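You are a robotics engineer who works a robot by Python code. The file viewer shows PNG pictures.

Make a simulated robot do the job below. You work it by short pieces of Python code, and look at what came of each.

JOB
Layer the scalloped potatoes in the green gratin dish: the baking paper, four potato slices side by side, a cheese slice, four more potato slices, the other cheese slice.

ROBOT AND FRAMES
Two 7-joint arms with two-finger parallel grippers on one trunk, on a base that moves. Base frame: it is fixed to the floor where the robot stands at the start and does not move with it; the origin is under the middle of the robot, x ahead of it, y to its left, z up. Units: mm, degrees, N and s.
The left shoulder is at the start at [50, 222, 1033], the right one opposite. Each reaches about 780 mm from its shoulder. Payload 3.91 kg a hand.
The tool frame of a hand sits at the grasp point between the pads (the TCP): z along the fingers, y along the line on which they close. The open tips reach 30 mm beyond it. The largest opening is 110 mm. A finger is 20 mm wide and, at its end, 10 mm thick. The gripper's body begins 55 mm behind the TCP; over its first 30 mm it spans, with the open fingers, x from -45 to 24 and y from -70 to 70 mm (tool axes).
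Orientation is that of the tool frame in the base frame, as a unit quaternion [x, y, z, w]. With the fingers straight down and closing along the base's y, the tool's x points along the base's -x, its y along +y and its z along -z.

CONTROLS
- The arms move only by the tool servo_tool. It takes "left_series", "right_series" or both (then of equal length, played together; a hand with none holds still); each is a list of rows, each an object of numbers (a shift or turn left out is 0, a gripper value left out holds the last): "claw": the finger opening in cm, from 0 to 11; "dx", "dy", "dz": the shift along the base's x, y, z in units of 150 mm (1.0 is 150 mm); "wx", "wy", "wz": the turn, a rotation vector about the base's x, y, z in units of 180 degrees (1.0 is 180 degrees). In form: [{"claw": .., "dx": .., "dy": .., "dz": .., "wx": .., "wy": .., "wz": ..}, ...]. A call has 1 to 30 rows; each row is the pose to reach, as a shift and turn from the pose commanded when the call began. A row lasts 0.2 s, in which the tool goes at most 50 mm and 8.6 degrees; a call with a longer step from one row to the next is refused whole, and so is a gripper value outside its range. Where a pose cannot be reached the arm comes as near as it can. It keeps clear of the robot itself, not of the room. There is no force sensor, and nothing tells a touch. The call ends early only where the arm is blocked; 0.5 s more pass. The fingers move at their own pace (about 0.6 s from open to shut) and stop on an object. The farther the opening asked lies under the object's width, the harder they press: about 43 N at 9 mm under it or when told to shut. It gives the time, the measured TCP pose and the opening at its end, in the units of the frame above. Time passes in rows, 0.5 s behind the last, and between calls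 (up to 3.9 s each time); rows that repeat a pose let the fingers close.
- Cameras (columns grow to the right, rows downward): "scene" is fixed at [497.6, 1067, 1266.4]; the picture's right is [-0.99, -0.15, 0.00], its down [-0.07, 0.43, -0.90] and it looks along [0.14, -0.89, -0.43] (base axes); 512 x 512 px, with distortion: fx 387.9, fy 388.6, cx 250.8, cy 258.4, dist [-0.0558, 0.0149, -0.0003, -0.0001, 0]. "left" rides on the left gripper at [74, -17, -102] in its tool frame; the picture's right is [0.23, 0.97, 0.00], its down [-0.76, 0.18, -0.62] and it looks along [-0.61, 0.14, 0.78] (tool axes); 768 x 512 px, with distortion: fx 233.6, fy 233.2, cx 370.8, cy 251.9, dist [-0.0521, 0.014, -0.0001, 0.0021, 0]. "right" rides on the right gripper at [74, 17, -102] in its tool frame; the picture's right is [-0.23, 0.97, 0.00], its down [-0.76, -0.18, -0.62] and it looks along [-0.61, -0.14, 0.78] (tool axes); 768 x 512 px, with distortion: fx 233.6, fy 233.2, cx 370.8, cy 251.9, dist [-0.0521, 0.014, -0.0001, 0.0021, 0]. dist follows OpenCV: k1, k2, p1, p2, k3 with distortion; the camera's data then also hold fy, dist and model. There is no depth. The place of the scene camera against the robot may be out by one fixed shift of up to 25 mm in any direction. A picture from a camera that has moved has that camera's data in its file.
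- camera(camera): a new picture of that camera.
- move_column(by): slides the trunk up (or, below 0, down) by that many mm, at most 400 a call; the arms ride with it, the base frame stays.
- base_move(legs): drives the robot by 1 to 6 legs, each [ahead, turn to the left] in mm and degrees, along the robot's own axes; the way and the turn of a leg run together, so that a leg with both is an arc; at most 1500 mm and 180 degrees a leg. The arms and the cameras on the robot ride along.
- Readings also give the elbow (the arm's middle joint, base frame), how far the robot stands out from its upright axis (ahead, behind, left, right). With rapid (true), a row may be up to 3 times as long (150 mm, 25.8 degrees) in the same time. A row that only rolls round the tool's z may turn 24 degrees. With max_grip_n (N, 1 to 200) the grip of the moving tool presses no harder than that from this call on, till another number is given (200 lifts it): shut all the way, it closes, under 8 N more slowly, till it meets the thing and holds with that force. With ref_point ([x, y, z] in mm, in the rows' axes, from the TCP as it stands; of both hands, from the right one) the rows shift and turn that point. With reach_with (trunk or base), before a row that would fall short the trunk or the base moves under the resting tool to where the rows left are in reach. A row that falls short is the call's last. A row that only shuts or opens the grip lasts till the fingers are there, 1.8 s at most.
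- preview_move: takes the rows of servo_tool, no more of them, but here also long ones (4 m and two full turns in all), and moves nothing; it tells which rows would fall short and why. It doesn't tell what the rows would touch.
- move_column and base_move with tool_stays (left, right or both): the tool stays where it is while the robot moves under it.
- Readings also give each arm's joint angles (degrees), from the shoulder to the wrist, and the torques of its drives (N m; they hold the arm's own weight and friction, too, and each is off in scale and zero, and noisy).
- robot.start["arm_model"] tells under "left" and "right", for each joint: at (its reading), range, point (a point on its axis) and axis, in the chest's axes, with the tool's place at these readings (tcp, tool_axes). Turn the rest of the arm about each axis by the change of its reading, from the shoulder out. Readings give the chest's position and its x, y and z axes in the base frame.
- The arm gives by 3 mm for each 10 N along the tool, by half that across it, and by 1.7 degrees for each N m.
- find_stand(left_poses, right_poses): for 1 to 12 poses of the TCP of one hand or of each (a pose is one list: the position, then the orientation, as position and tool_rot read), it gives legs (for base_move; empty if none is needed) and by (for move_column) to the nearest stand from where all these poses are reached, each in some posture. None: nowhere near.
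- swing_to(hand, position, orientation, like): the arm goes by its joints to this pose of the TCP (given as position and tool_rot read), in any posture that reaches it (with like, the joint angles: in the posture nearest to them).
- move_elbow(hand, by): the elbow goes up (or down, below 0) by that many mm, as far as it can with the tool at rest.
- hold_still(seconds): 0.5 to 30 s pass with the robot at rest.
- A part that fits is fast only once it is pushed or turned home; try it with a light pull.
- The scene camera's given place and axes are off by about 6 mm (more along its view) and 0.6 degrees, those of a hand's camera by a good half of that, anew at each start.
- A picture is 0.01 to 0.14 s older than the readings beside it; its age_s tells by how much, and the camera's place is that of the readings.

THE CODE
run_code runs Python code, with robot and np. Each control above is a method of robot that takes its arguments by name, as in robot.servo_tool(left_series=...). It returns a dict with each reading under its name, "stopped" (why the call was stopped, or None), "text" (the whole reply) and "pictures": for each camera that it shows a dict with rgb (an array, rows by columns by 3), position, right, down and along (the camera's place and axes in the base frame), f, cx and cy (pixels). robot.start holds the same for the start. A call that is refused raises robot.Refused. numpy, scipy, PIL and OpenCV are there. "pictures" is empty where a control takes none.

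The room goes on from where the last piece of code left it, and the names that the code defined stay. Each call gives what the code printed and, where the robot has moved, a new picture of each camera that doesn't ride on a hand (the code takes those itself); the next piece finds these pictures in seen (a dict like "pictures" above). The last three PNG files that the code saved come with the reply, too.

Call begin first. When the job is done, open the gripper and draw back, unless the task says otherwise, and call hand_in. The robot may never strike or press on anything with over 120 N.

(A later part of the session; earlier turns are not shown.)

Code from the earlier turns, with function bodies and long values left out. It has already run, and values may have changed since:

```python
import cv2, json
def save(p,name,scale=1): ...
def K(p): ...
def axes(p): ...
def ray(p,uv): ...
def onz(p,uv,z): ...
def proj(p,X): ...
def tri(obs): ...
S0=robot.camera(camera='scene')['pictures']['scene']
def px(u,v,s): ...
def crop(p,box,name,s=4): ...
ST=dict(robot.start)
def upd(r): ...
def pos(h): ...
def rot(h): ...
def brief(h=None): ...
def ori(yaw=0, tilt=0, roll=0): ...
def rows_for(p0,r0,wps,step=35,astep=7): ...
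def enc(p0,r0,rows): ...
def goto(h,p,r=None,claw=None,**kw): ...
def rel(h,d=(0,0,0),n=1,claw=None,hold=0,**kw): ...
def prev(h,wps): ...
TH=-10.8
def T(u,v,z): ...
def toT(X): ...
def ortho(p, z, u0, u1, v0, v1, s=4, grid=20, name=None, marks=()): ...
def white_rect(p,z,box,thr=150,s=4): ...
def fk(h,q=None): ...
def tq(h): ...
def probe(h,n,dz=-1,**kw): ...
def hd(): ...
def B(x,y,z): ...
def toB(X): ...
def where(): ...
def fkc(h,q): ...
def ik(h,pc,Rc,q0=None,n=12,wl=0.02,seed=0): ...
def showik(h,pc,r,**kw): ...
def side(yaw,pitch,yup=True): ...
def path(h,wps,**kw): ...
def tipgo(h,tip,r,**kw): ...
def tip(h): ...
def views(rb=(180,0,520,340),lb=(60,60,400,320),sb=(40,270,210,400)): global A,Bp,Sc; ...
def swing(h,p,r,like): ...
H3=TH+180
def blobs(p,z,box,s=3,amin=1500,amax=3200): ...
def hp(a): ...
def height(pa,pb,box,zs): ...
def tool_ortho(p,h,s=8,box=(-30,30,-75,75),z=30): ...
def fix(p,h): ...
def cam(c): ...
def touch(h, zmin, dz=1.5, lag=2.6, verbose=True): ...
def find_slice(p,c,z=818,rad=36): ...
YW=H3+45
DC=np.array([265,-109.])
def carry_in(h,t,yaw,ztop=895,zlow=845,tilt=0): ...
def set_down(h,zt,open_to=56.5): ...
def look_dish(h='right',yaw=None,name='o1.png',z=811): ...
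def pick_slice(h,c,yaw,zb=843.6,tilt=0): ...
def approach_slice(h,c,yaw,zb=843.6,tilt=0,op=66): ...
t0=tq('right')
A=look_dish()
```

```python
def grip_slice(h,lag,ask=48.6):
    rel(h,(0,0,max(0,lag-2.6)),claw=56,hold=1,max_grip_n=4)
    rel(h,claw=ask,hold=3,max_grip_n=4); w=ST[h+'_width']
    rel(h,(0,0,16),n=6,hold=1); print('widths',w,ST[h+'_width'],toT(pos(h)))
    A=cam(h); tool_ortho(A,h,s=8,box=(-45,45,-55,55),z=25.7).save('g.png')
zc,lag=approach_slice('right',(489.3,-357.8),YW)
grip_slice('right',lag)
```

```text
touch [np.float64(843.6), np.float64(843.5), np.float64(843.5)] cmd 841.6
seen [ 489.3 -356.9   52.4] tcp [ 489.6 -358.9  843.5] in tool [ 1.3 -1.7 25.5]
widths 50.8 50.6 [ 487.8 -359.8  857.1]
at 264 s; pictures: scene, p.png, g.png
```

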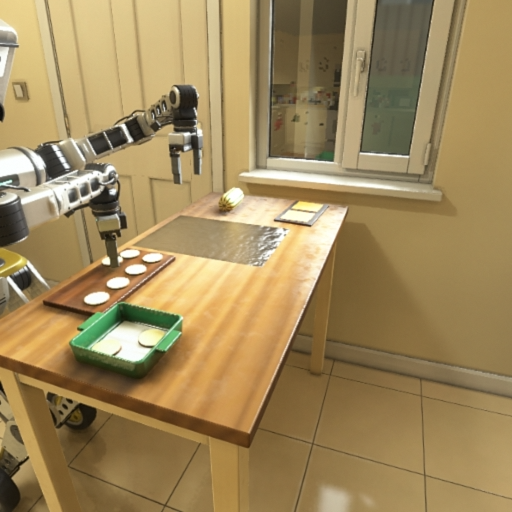

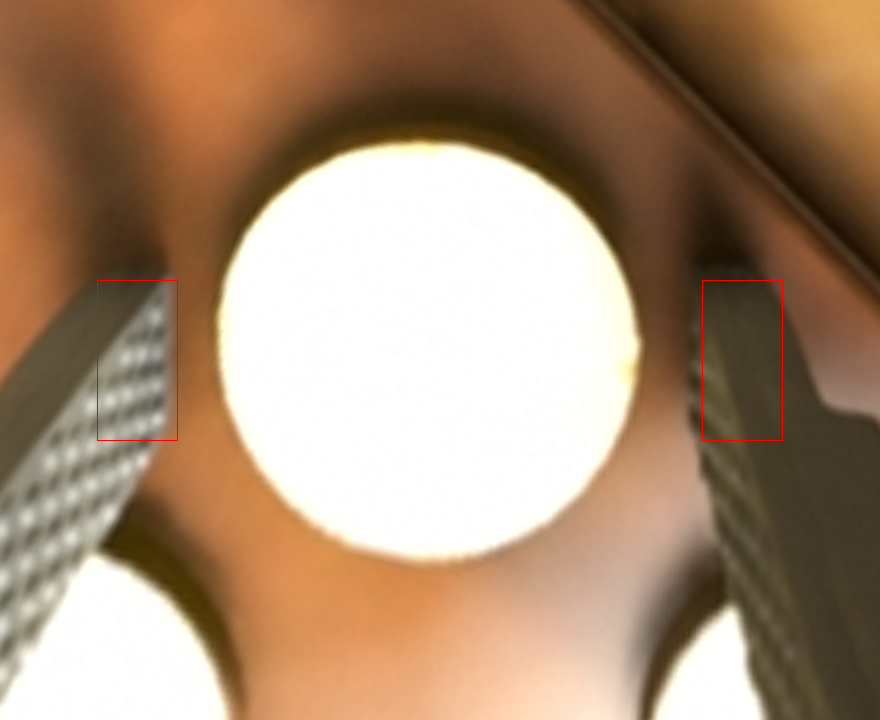

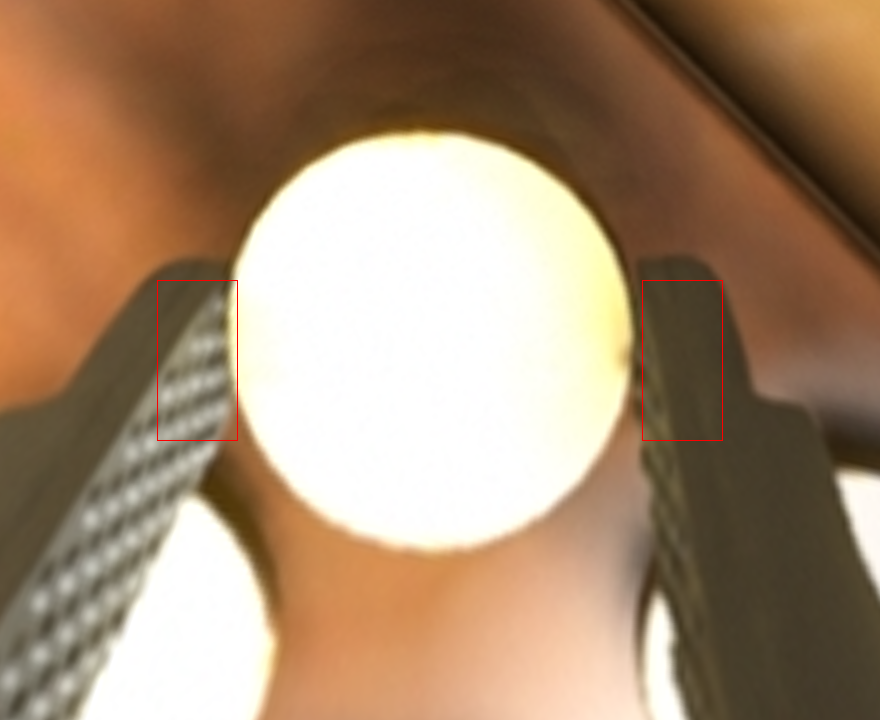

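```python
carry_in('right',np.array([236,-81.]),YW,zlow=848)
A=cam('right'); crop(A,(200,0,560,330),'r.png',3)
```

```text
at [236.2 -79.5 847.6] 50.6
at 271 s; pictures: scene, r.png
```

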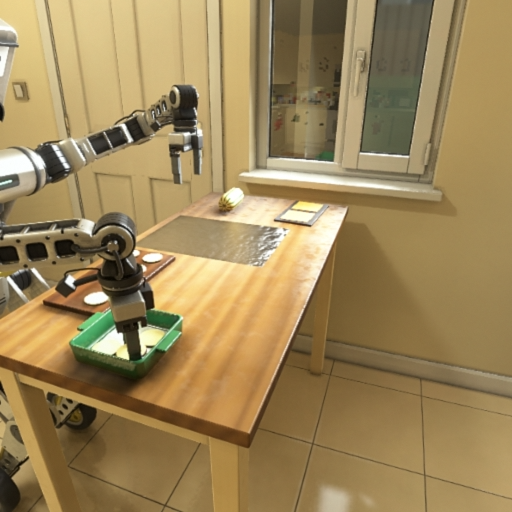

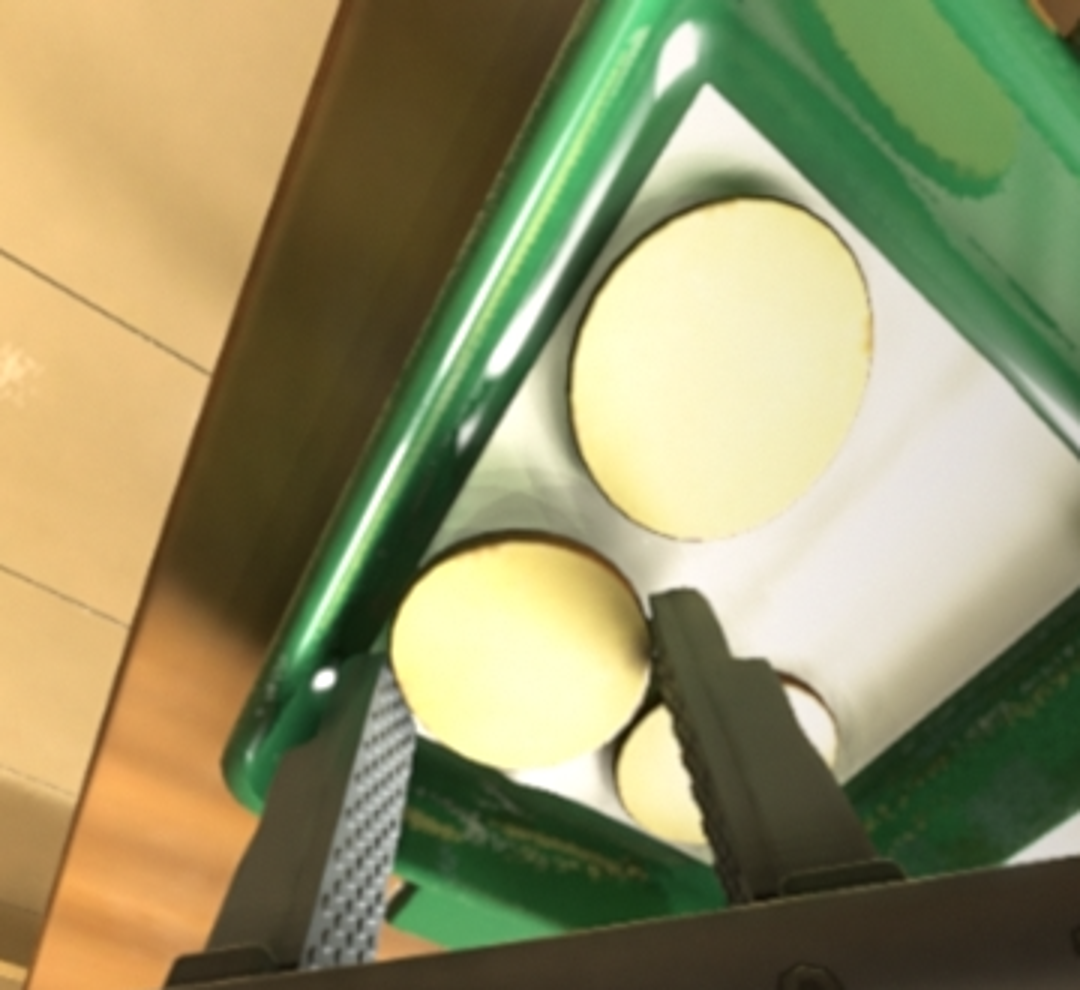

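```python
set_down('right',838.5)
A=look_dish()
zc,lag=approach_slice('right',(489.9,-431.8),YW)
grip_slice('right',lag)
```

```text
down [236.1 -79.2 838.5] 50.6
open [236.1 -79.1 838.5] 56.7
touch [np.float64(843.6), np.float64(843.4), np.float64(843.4)] cmd 839.9
seen [ 488.9 -432.    52.3] tcp [ 488.9 -432.   843.4] in tool [ 0.1 -0.  25.4]
widths 52.4 48.6 [ 489.7 -431.2  858. ]
at 288 s; pictures: scene, o1.png, p.png, g.png
```

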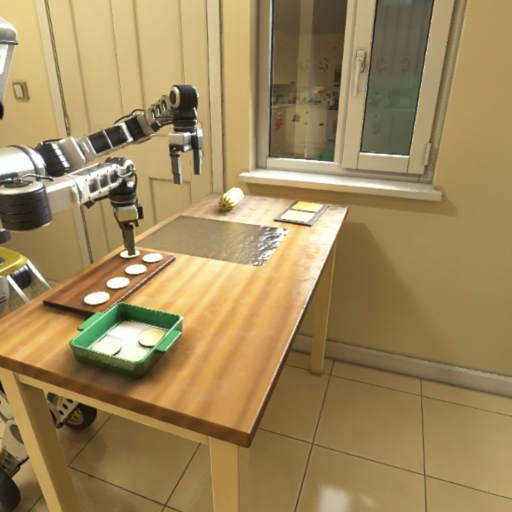

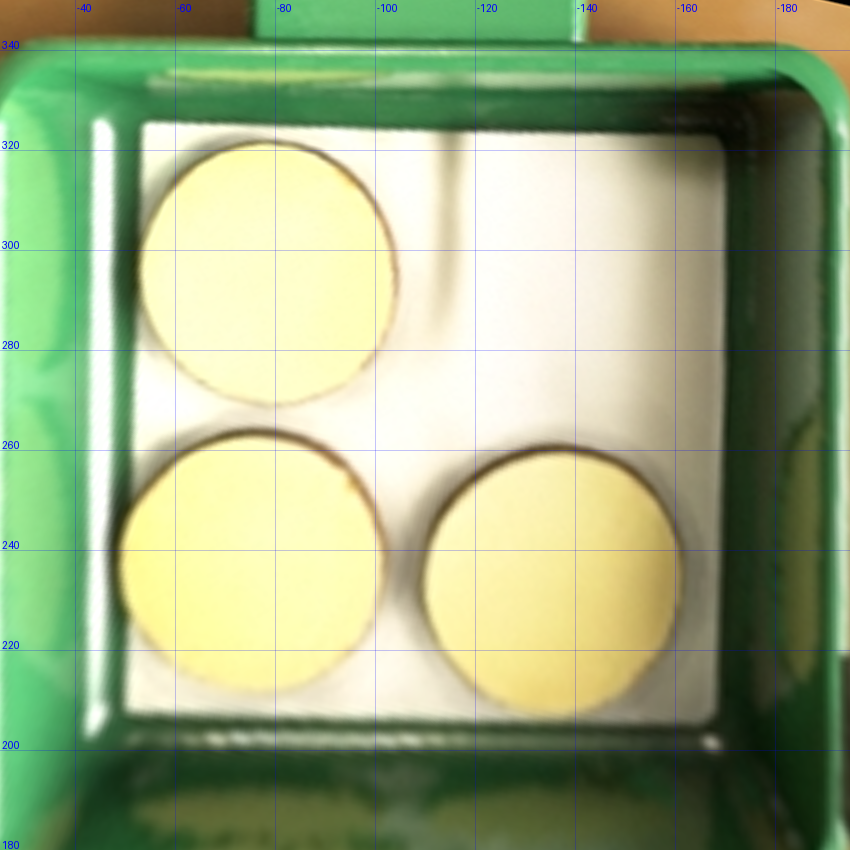

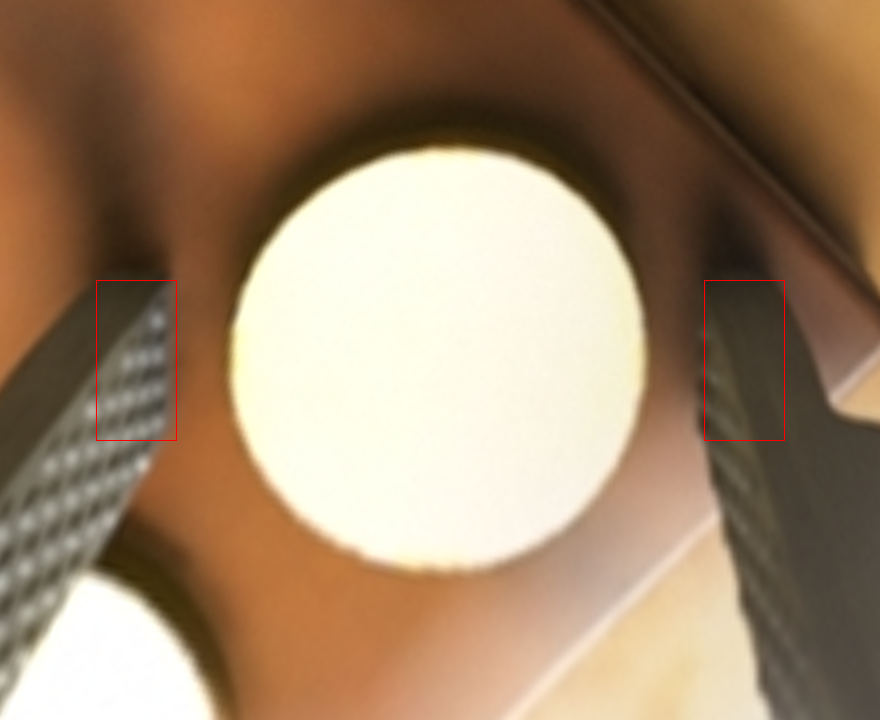

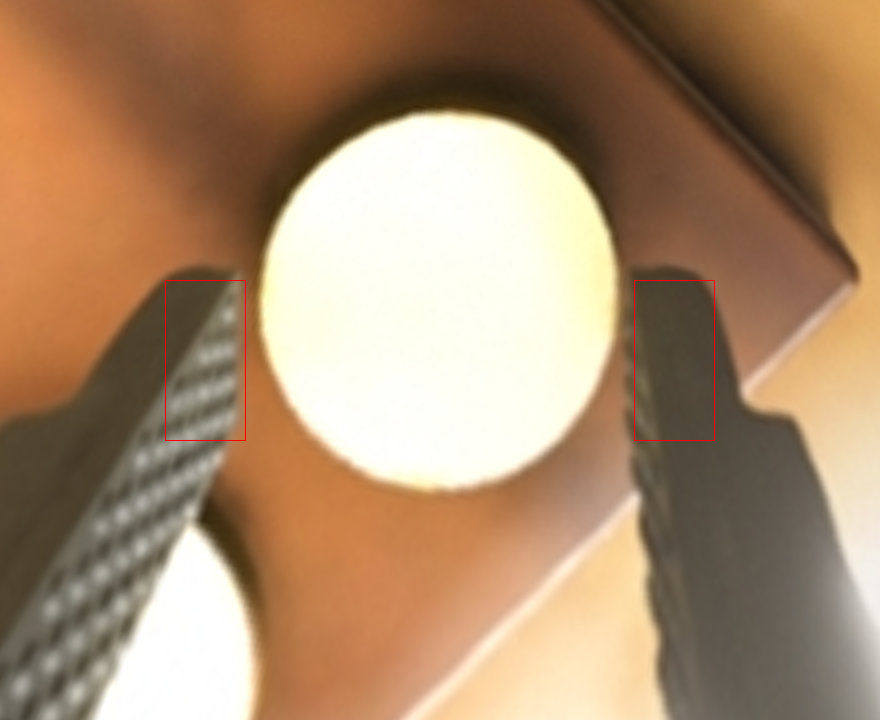

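```python
def grip_slice(h,lag,ask=48.6):
    rel(h,(0,0,max(0,lag-1.6)),claw=56,hold=1,max_grip_n=4)
    rel(h,claw=ask,hold=3,max_grip_n=4); ws=[ST[h+'_width']]
    k=0
    while ST[h+'_width']>51.0 and k<3:
        rel(h,(0,0,0.6),hold=2); ws.append(ST[h+'_width']); k+=1
    z=pos(h)[2]
    rel(h,(0,0,14),n=7,hold=1); print('widths',ws,z,ST[h+'_width'],toT(pos(h)))
    A=cam(h); tool_ortho(A,h,s=8,box=(-45,45,-55,55),z=25.7).save('g.png')
rel('right',(0,0,15),n=2,claw=66,hold=2)
zc,lag=approach_slice('right',(488.9,-432),YW)
```

```text
touch [np.float64(843.6), np.float64(843.5), np.float64(843.5)] cmd 841.6
seen [ 488.3 -432.    52.2] tcp [ 488.4 -432.2  843.5] in tool [ 0.2 -0.3 25.5]
at 293 s; pictures: scene, p.png
```

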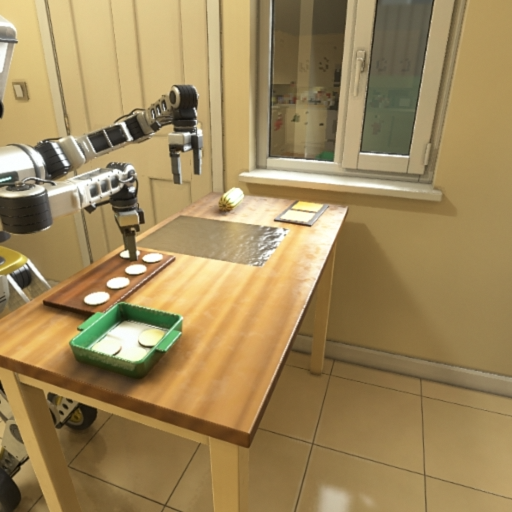

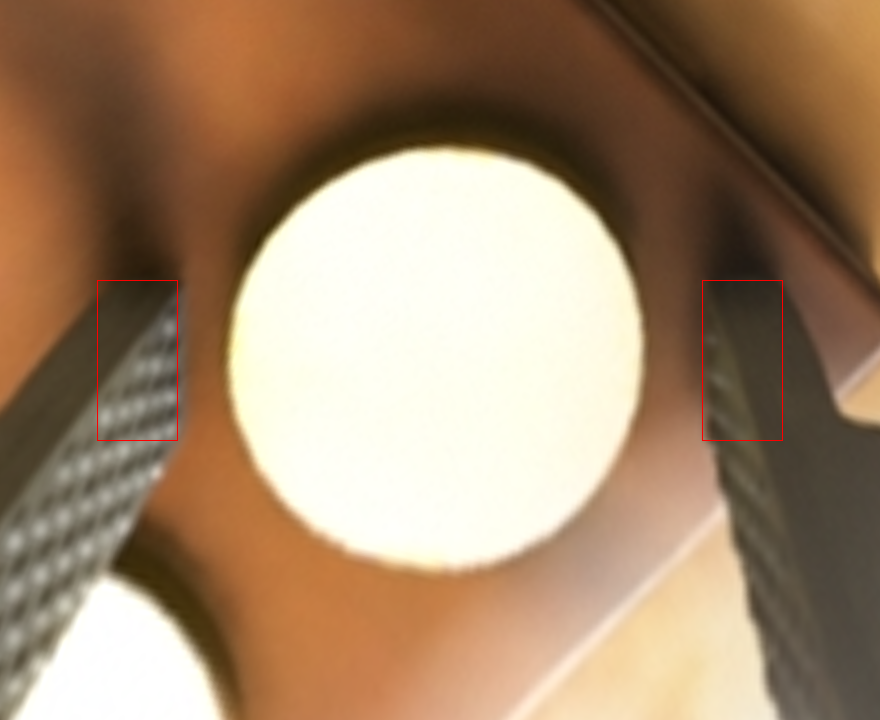

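```python
grip_slice('right',lag)
```

```text
widths [51.4, 51.4, 51.4, 50.6] 844.9 50.6 [ 487.2 -432.7  858.1]
at 299 s; pictures: scene, g.png
```

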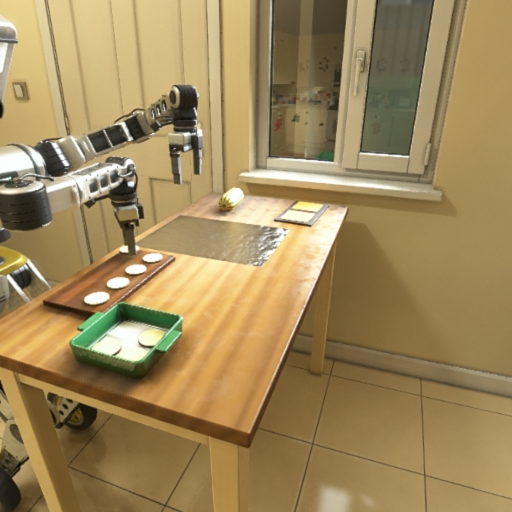

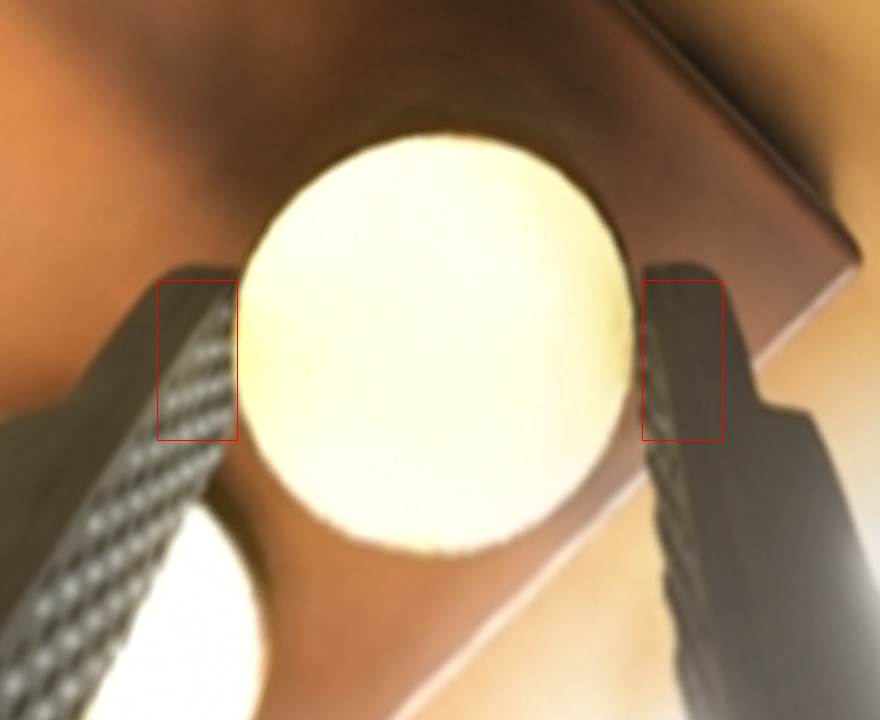

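```python
carry_in('right',np.array([292.7,-137.]),YW,zlow=848)
A=cam('right'); crop(A,(200,0,560,330),'r.png',3)
assert ST['right_width']>49.2
set_down('right',838.5)
A=look_dish()
```

```text
at [ 293.7 -137.   850. ] 50.6
down [ 292.2 -137.7  837.3] 50.6
open [ 293.5 -137.1  837.7] 56.9
at 312 s; pictures: scene, r.png, o1.png
```

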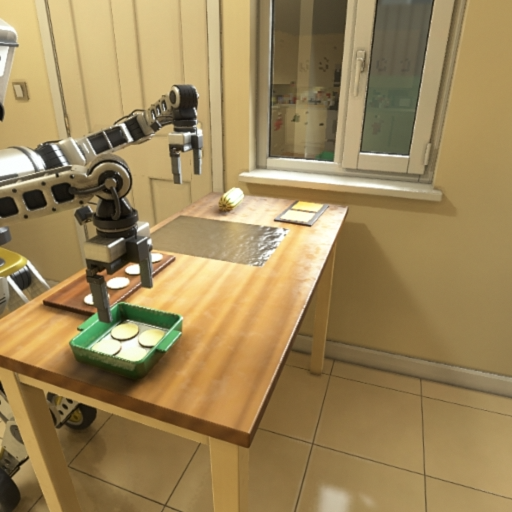

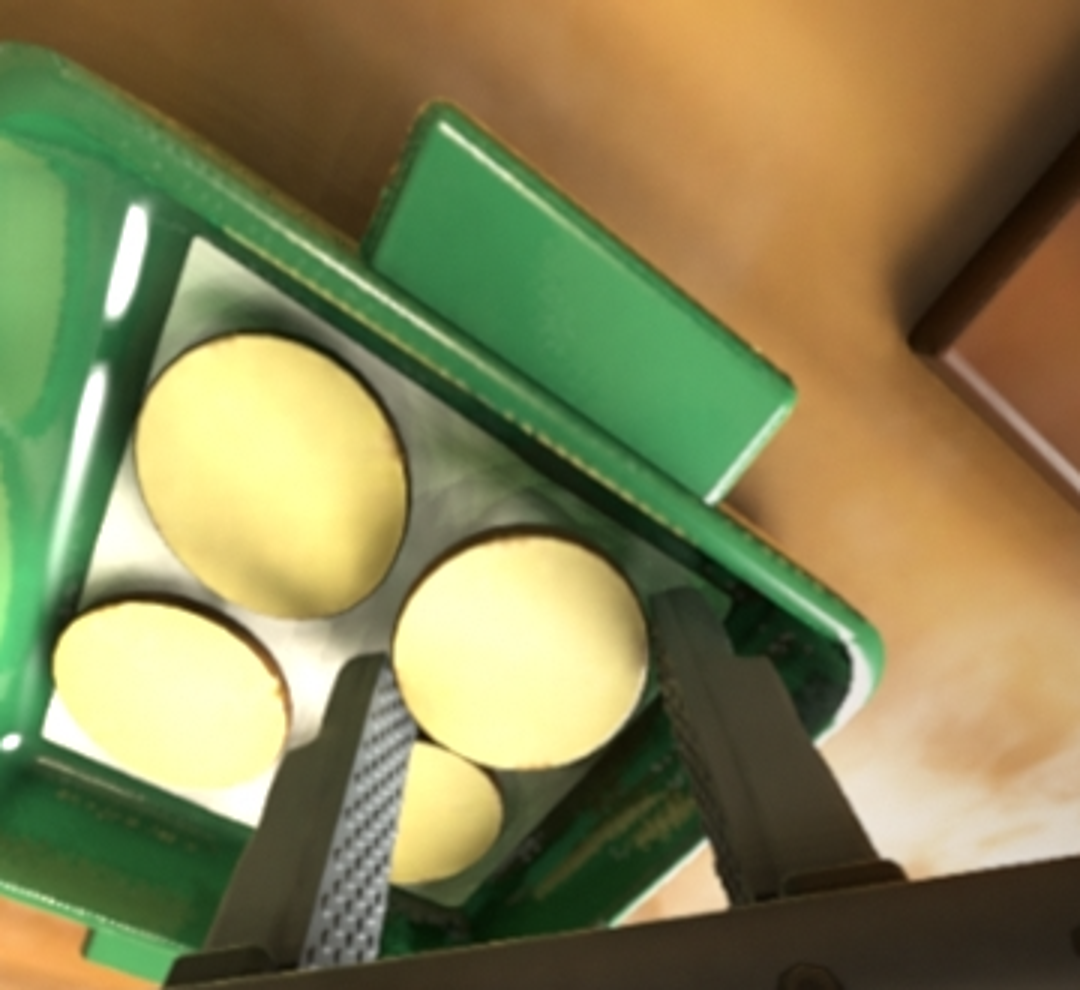

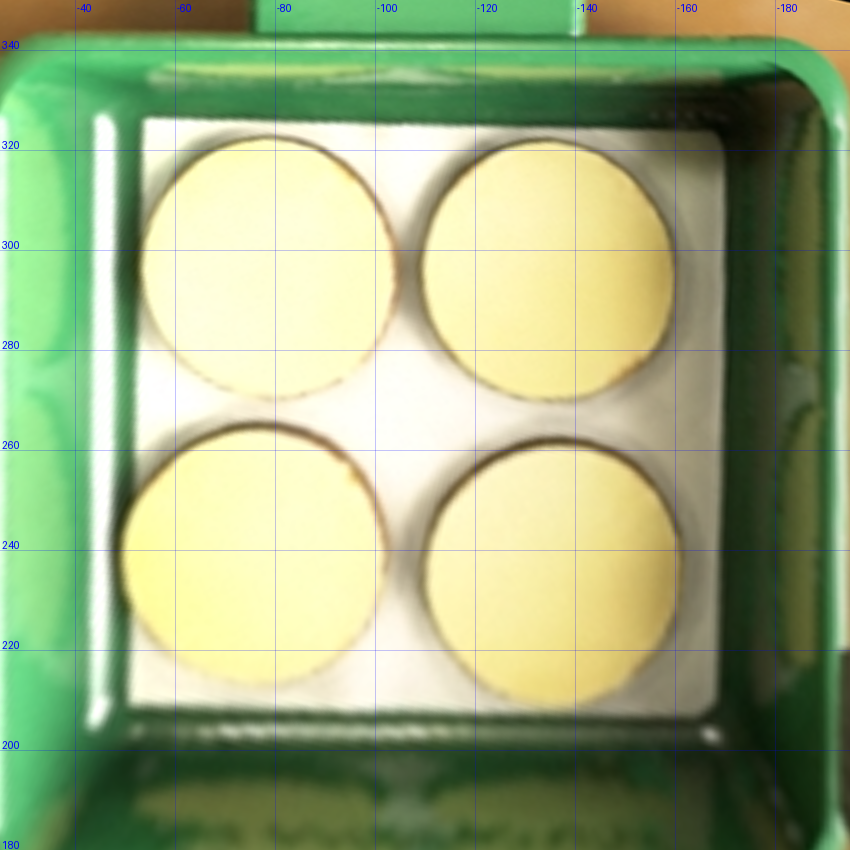

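```python
def carry_pose():
    goto('right',B(420,-120,1060),ori(hd(),10))
    goto('left',B(420,120,1060),ori(hd(),10)); where()
goto('right',T(300,-109,1000),ori(H3))
carry_pose(); brief()
def turn_to(relh): return float(((TH+relh-hd())+180)%360-180)
def here(): return toT(B(0,0,0))[:2]
upd(robot.base_move(legs=[[-100,0],[0,turn_to(90)]])); where()
upd(robot.base_move(legs=[[0,turn_to(90)],[float(520-here()[1]),0],[0,90]])); where()
upd(robot.base_move(legs=[[0,turn_to(180)],[float(here()[0]+230),0],[0,68]])); where()
A=cam('right'); save(A,'r.png',1.5)
```

```text
robot T [ 816.7 -263.9] rel heading 179.4 out [456.0, 293.0, 434.0, 432.0] stopped None chest 1037.9
left [ 871.4  238.1 1058.7] w 110.0 z [-0.171, 0.035, -0.985] y [-0.2, -0.98, -0.0] q [122.0, 34.7, -90.6, 99.7, 110.0, -98.5, 66.3] el [972.6, -37.3, 1174.6]
right [ 916.7  474.1 1060.4] w 109.5 z [-0.172, 0.027, -0.985] y [-0.193, -0.981, 0.007] q [115.9, 33.5, -82.7, 98.9, 106.2, -103.1, 68.2] el [1105.5, 691.2, 1155.8]
base [1308.8, 272.7, 168.6] chest [1308.8, 274.4, 1037.9] stopped None t 316.1
robot T [ 914.3 -260. ] rel heading 89.5 out [455.0, 293.0, 434.0, 432.0] stopped None chest 1038.5
robot T [918.5 519.3] rel heading 179.8 out [456.0, 293.0, 434.0, 431.0] stopped None chest 1038.0
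robot T [-237.8  539.3] rel heading -113.0 out [456.0, 293.0, 434.0, 431.0] stopped None chest 1037.7
at 338 s; pictures: scene, r.png
```

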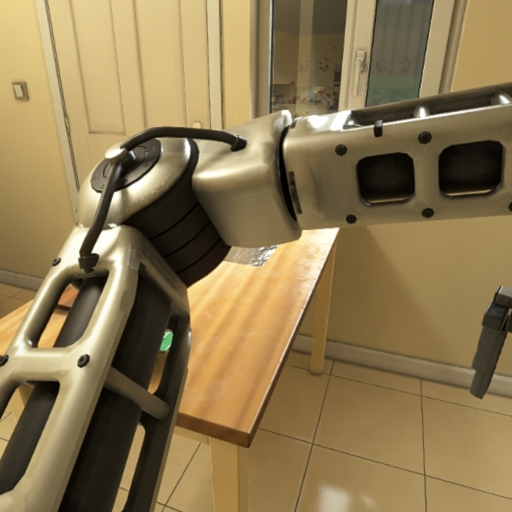

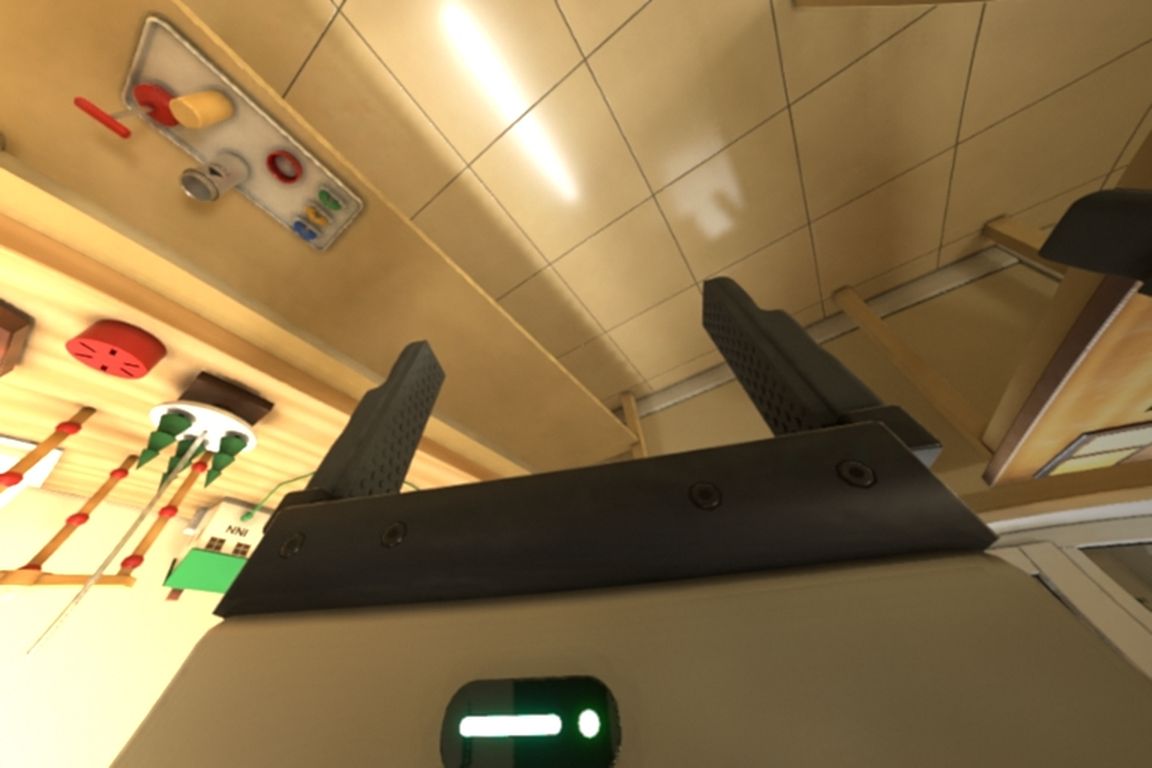

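```python
for k,v in {'wall':(900,288),'wall2':(690,378),'legR':(843,292),'legB':(630,393)}.items(): print(k,toT(onz(A,px(*v,1.5),0)))
for v in [(477,350),(884,385),(510,339)]: print('sill',[toT(onz(S0,px(*v,2),z)) for z in (860,880,900)])
d=(here()[0]+362)/np.cos(np.radians(67)); print(d)
upd(robot.base_move(legs=[[float(d),0],[0,turn_to(-90)]])); where()
upd(robot.base_move(legs=[[0,turn_to(-90)],[float(here()[1]+200),0]])); where()
A=cam('left'); save(A,'l.png',1.5)
```

```text
wall [  250.  -1219.8     0. ]
wall2 [ -651.3 -1216.8     0. ]
legR [   48.  -1093.7     0. ]
legB [ -948.  -1132.9     0. ]
sill [array([  484.8, -1200.3,   860. ]), array([  454.6, -1123.3,   880. ]), array([  424.4, -1046.3,   900. ])]
sill [array([ -338.7, -1215.9,   860. ]), array([ -328.4, -1138.1,   880. ]), array([ -318.1, -1060.4,   900. ])]
sill [array([  451.3, -1324.3,   860. ]), array([  422.8, -1241.2,   880. ]), array([  394.2, -1158.1,   900. ])]
317.95227268481517
robot T [-361.5  242.9] rel heading -88.9 out [456.0, 293.0, 435.0, 431.0] stopped None chest 1039.0
robot T [-363.8 -197. ] rel heading -90.4 out [456.0, 293.0, 435.0, 431.0] stopped None chest 1038.9
at 345 s; pictures: scene, l.png
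```

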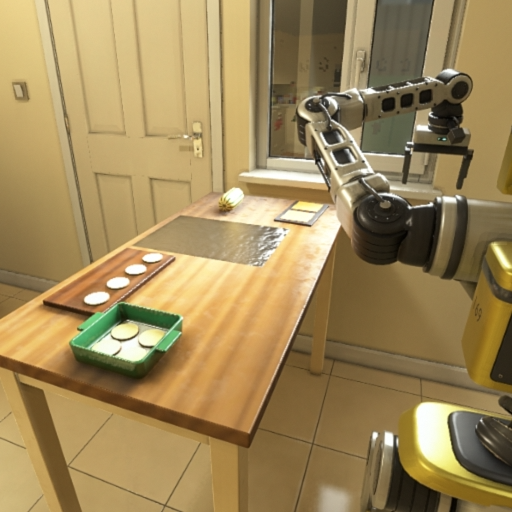

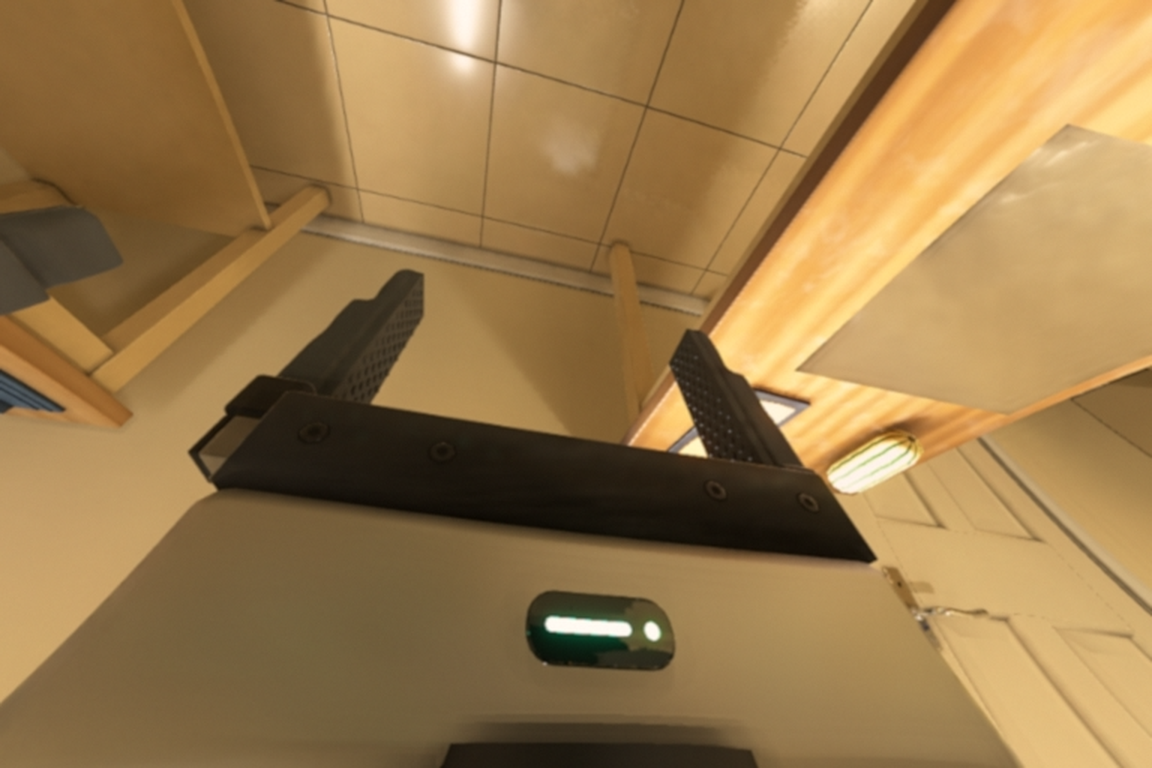

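```python
upd(robot.base_move(legs=[[0,turn_to(-90)],[float(here()[1]+620),0],[0,90]])); where()
upd(robot.base_move(legs=[[0,turn_to(0)],[float(-260-here()[0]),0]])); where()
PC=[]
for p in [(160,-850,980),(160,-930,950)]:
    goto('right',T(*p),ori(TH)); PC.append(cam('right')); print(toT(ST['right_elbow']),ST['stands out'])
save(PC[-1],'r.png',1.5)
ortho(PC[-1],810,-20,260,-1140,-820,s=3,name='o1.png')
```

```text
robot T [-362.1 -614.4] rel heading -0.7 out [456.0, 293.0, 435.0, 431.0] stopped None chest 1037.7
robot T [-262.1 -612.7] rel heading 0.1 out [456.0, 293.0, 435.0, 431.0] stopped None chest 1039.0
[  -22.2 -1060.   1094.1] [469.0, 293.0, 435.0, 509.0]
[  -65.4 -1094.8  1070.9] [469.0, 293.0, 435.0, 544.0]
at 356 s; pictures: scene, r.png, o1.png
```

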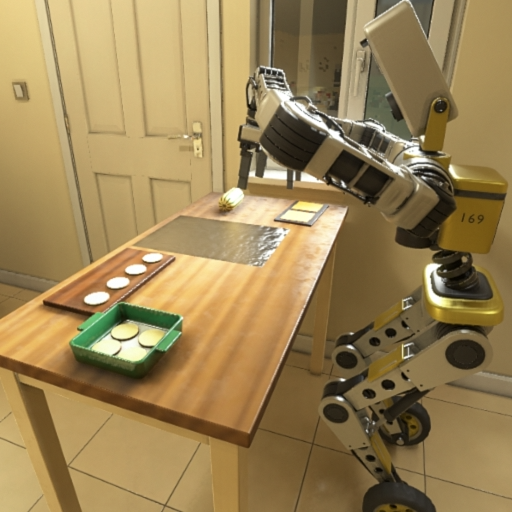

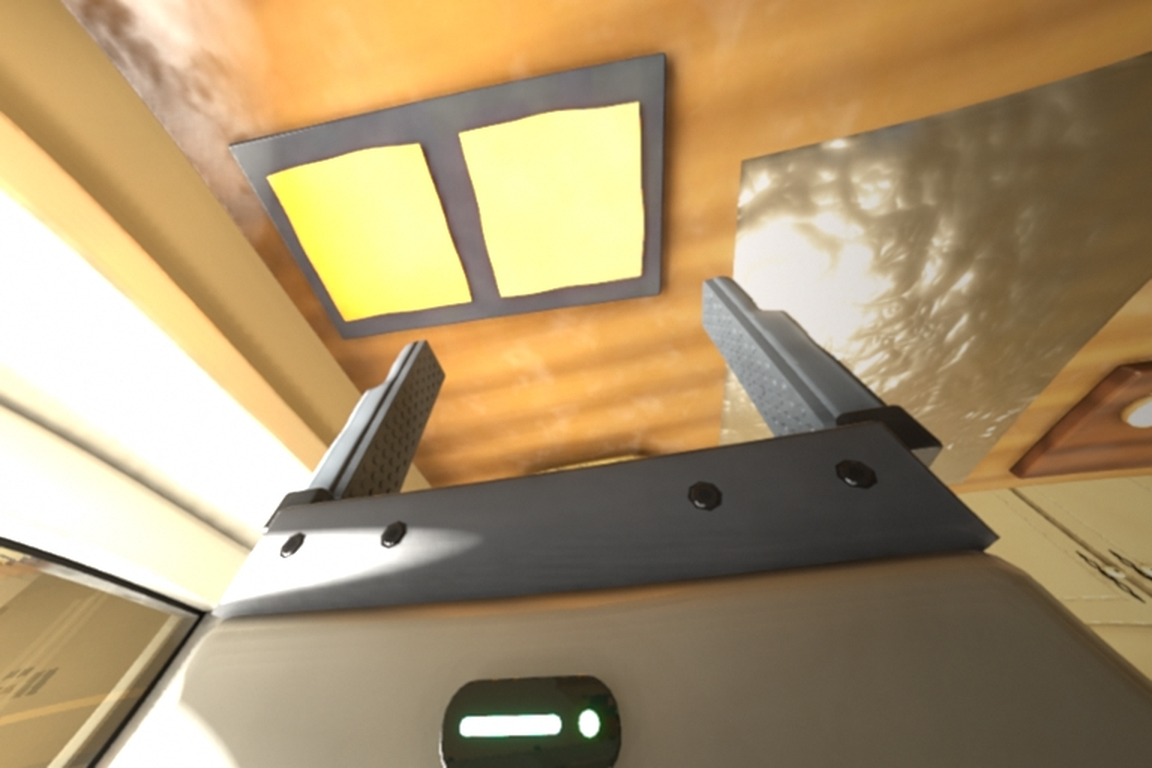

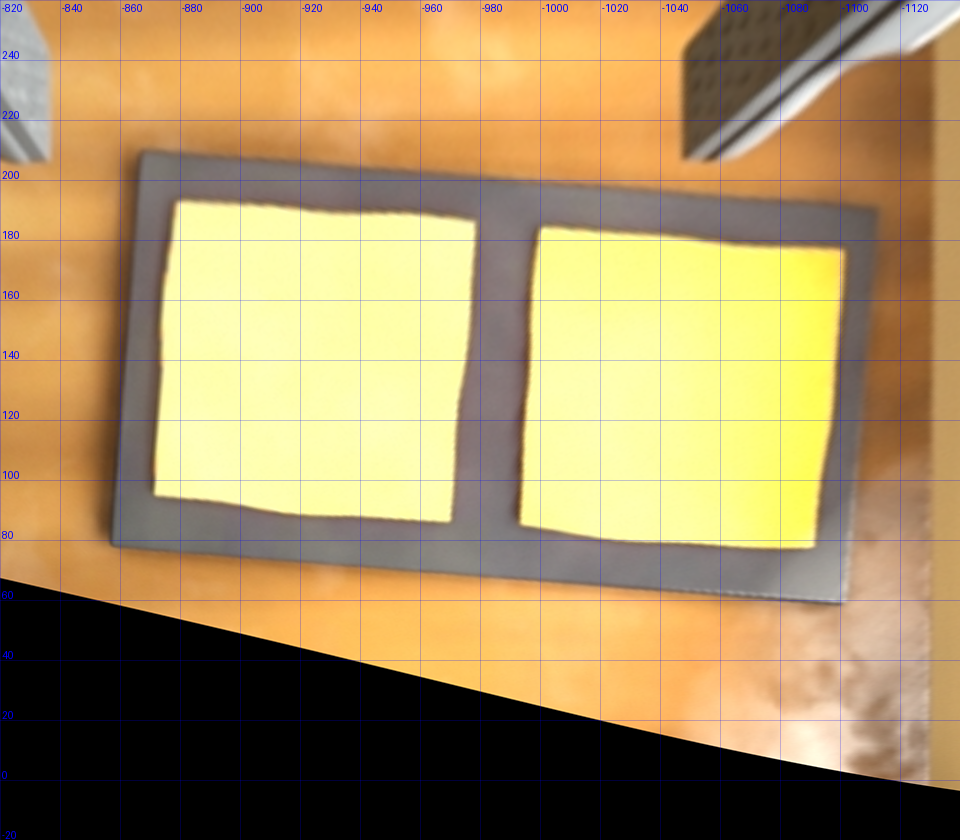

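```python
def yellow(p,z,box,s=4):
    u0,u1,v0,v1=box;a=ortho(p,z,*box,s=s)
    m=((a[...,1]>205)&(a[...,0]>215)).astype(np.uint8)
    m=cv2.morphologyEx(m,cv2.MORPH_OPEN,np.ones((5,5),np.uint8))
    n,lab,st,ce=cv2.connectedComponentsWithStats(m);out=[]
    for k in range(1,n):
        if st[k,4]/s/s>5000:
            rc=cv2.minAreaRect(np.argwhere(lab==k)[:,::-1].astype(np.float32))
            out.append([u1-(ce[k][1]+.5)/s,v1-(ce[k][0]+.5)/s,np.sqrt(st[k,4])/s,(rc[2]+45)%90-45])
    return np.round(out,1).tolist()
for z in (808,812,816):
    print(z,[yellow(p,z,(72,200,-1108,-866)) for p in PC])
goto('right',T(110,-900,900),ori(TH-4.5),claw=50); A=cam('right'); PC.append(A)
for z in (808,812,816): print(z,yellow(A,z,(72,200,-1108,-866)))
crop(A,(150,40,600,330),'r.png',3)
```

```text
808 [[[141.6, -926.2, 100.7, 3.3], [130.0, -1049.7, 102.5, 3.3]], [[140.3, -924.8, 100.7, 3.5], [130.6, -1047.4, 101.0, 4.4]]]
812 [[[140.8, -924.8, 99.2, 3.4], [129.2, -1046.7, 101.2, 3.3]], [[139.4, -924.6, 99.0, 3.3], [129.8, -1045.1, 99.3, 4.3]]]
816 [[[140.0, -923.4, 97.6, 3.4], [128.3, -1043.7, 99.8, 3.2]], [[138.5, -924.4, 97.3, 3.7], [129.1, -1042.9, 97.6, 4.2]]]
808 [[142.1, -926.2, 101.1, 3.4], [124.2, -1054.5, 91.4, 3.9]]
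812 [[139.9, -925.3, 98.9, 3.1], [122.4, -1050.8, 89.4, 4.4]]
816 [[137.7, -924.3, 96.8, 3.4], [120.6, -1047.1, 87.4, 4.4]]
at 358 s; pictures: scene, r.png
```

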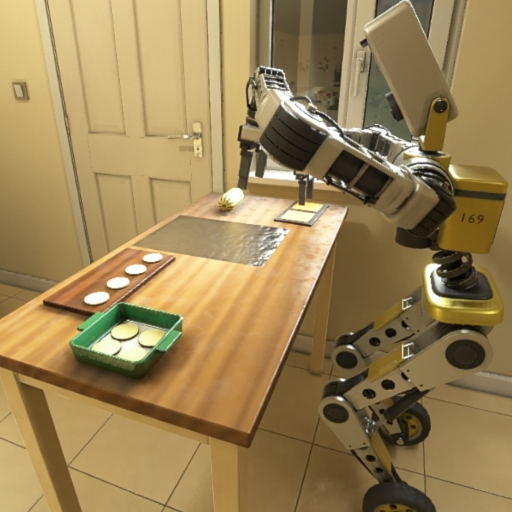

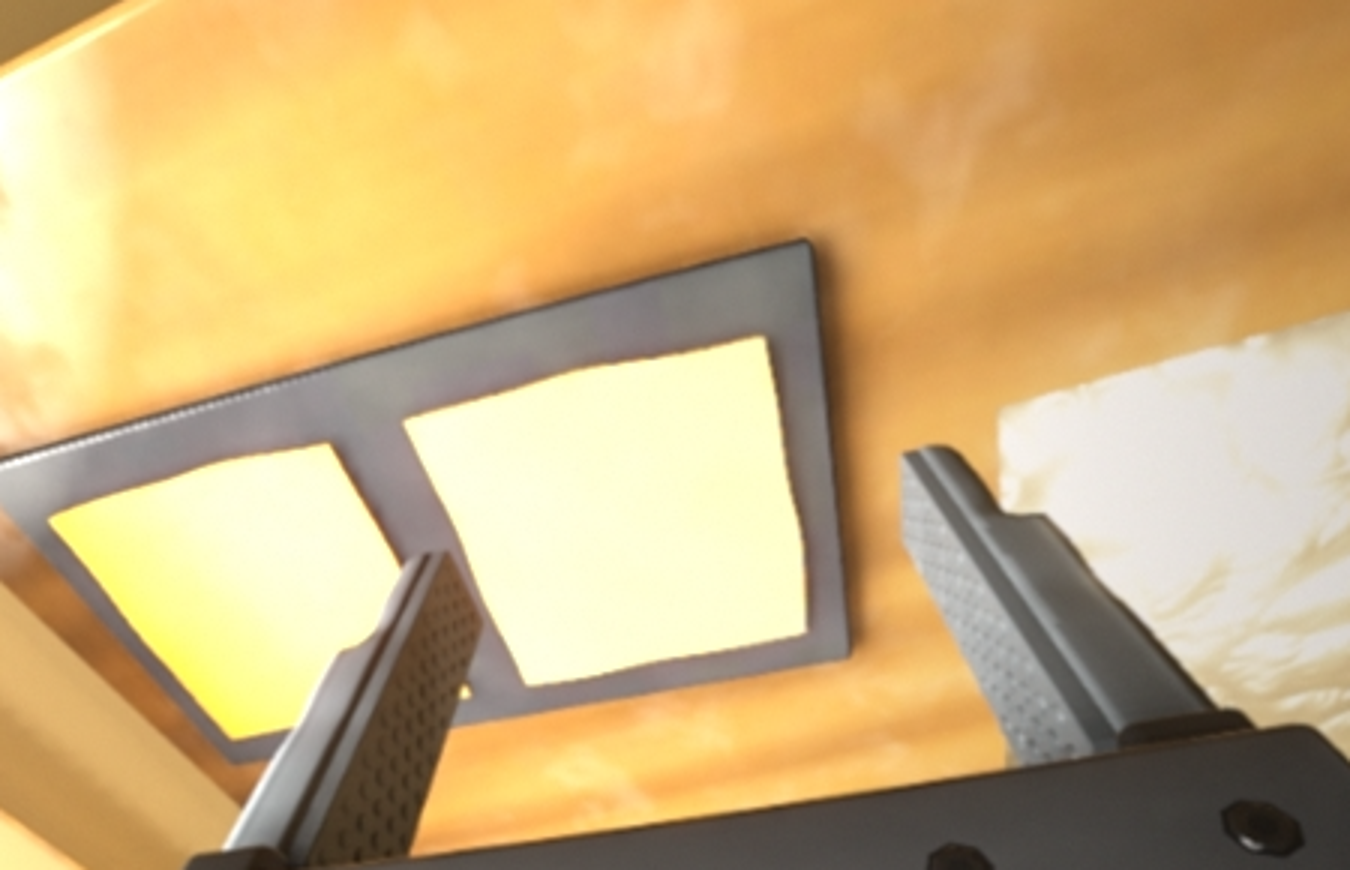

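```python
YC=TH-4.3
def touch_at(h,c,yaw,zexp,op=None):
    goto(h,T(*c,zexp+25),ori(yaw),claw=op,max_grip_n=20)
    goto(h,T(*c,zexp+4),ori(yaw),step=7)
    return touch(h,zexp-9,dz=1.3,lag=2.2)
print(touch_at('right',(40,-925),YC,830.5,40)); rel('right',(0,0,30),n=2)
print(touch_at('right',(73,-922),YC,839,40)); rel('right',(0,0,20),n=2)
print(touch_at('right',(125,-923.5),YC,842,40))
A=cam('right'); crop(A,(200,60,560,330),'r.png',3)
```

```text
touch [np.float64(832.2), np.float64(830.9), np.float64(830.0), np.float64(830.2), np.float64(830.2)] cmd 827.0
(np.float64(830.2), np.float64(3.2000000000000455))
touch [np.float64(840.7), np.float64(840.1), np.float64(838.4), np.float64(837.7), np.float64(838.0), np.float64(838.0)] cmd 835.0
(np.float64(838.0), np.float64(3.0))
touch [np.float64(843.7), np.float64(843.4), np.float64(841.1), np.float64(841.1), np.float64(841.0)] cmd 838.8
(np.float64(841.0), np.float64(2.2000000000000455))
at 374 s; pictures: scene, r.png
```

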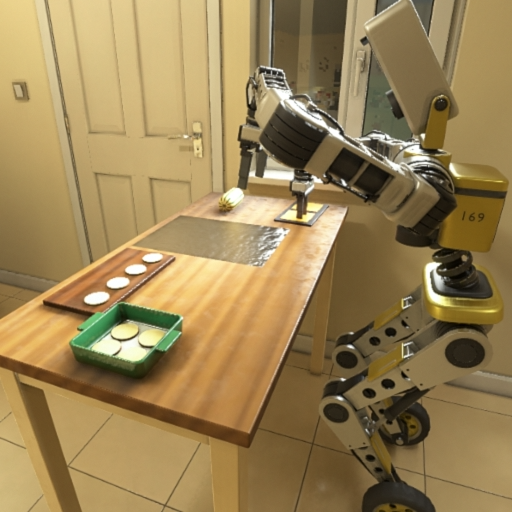

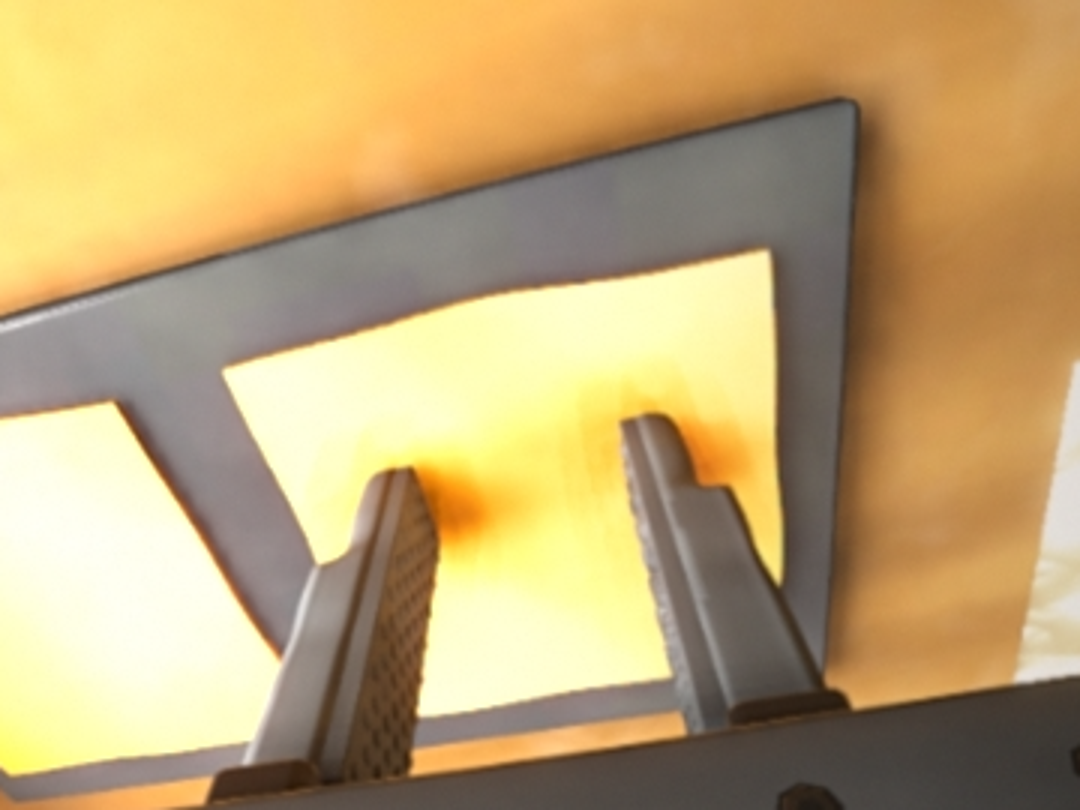

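```python
UC=np.array([np.cos(np.radians(YC)),np.sin(np.radians(YC)),0]);VC=np.array([-UC[1],UC[0],0])
rel('right',-12*UC,n=4,hold=1); print(toT(pos('right')))
A=cam('right'); ortho(A,810,30,220,-1030,-830,s=4,grid=10,name='o1.png')
```

```text
[ 114.  -922.7  841.5]
at 375 s; pictures: scene, o1.png
```

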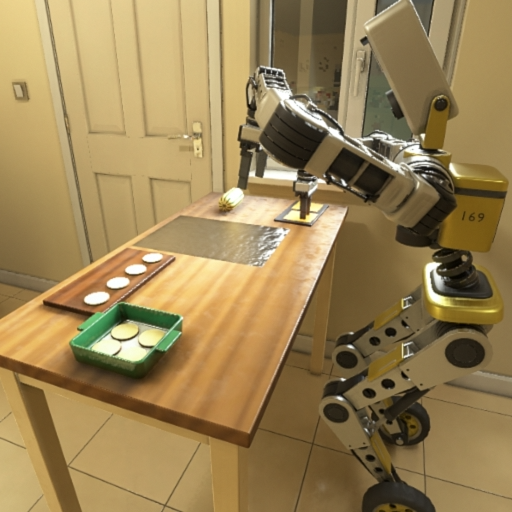

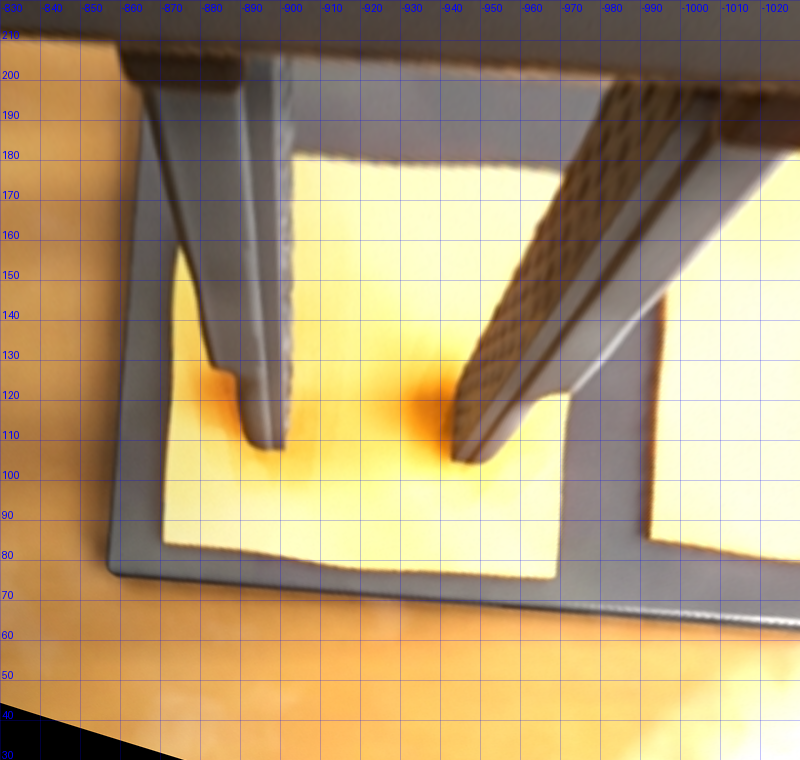

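```python
rel('right',(0,0,30),n=3)
goto('right',T(130,-900,960),ori(TH),claw=110)
upd(robot.base_move(legs=[[-90,0]])); where()
goto('right',T(70,-960,950),ori(TH)); print(toT(ST['right_elbow']),ST['stands out'])
A=cam('right'); SLATE0=A
ortho(A,808,-30,230,-1140,-820,s=3,name='o1.png')
ortho(A,800,-30,230,-1140,-820,s=3,name='o2.png')
prev('right',[(T(225,-985,900),ori(TH)),(T(225,-985,832),ori(TH)),(T(125,-985,832),ori(TH))])
```

```text
robot T [-350.9 -617.5] rel heading -0.1 out [454.0, 293.0, 437.0, 548.0] stopped None chest 1050.4
[ -166.2 -1102.2  1063.1] [471.0, 293.0, 437.0, 552.0]
every row is in reach
at 382 s; pictures: scene, o1.png, o2.png
```

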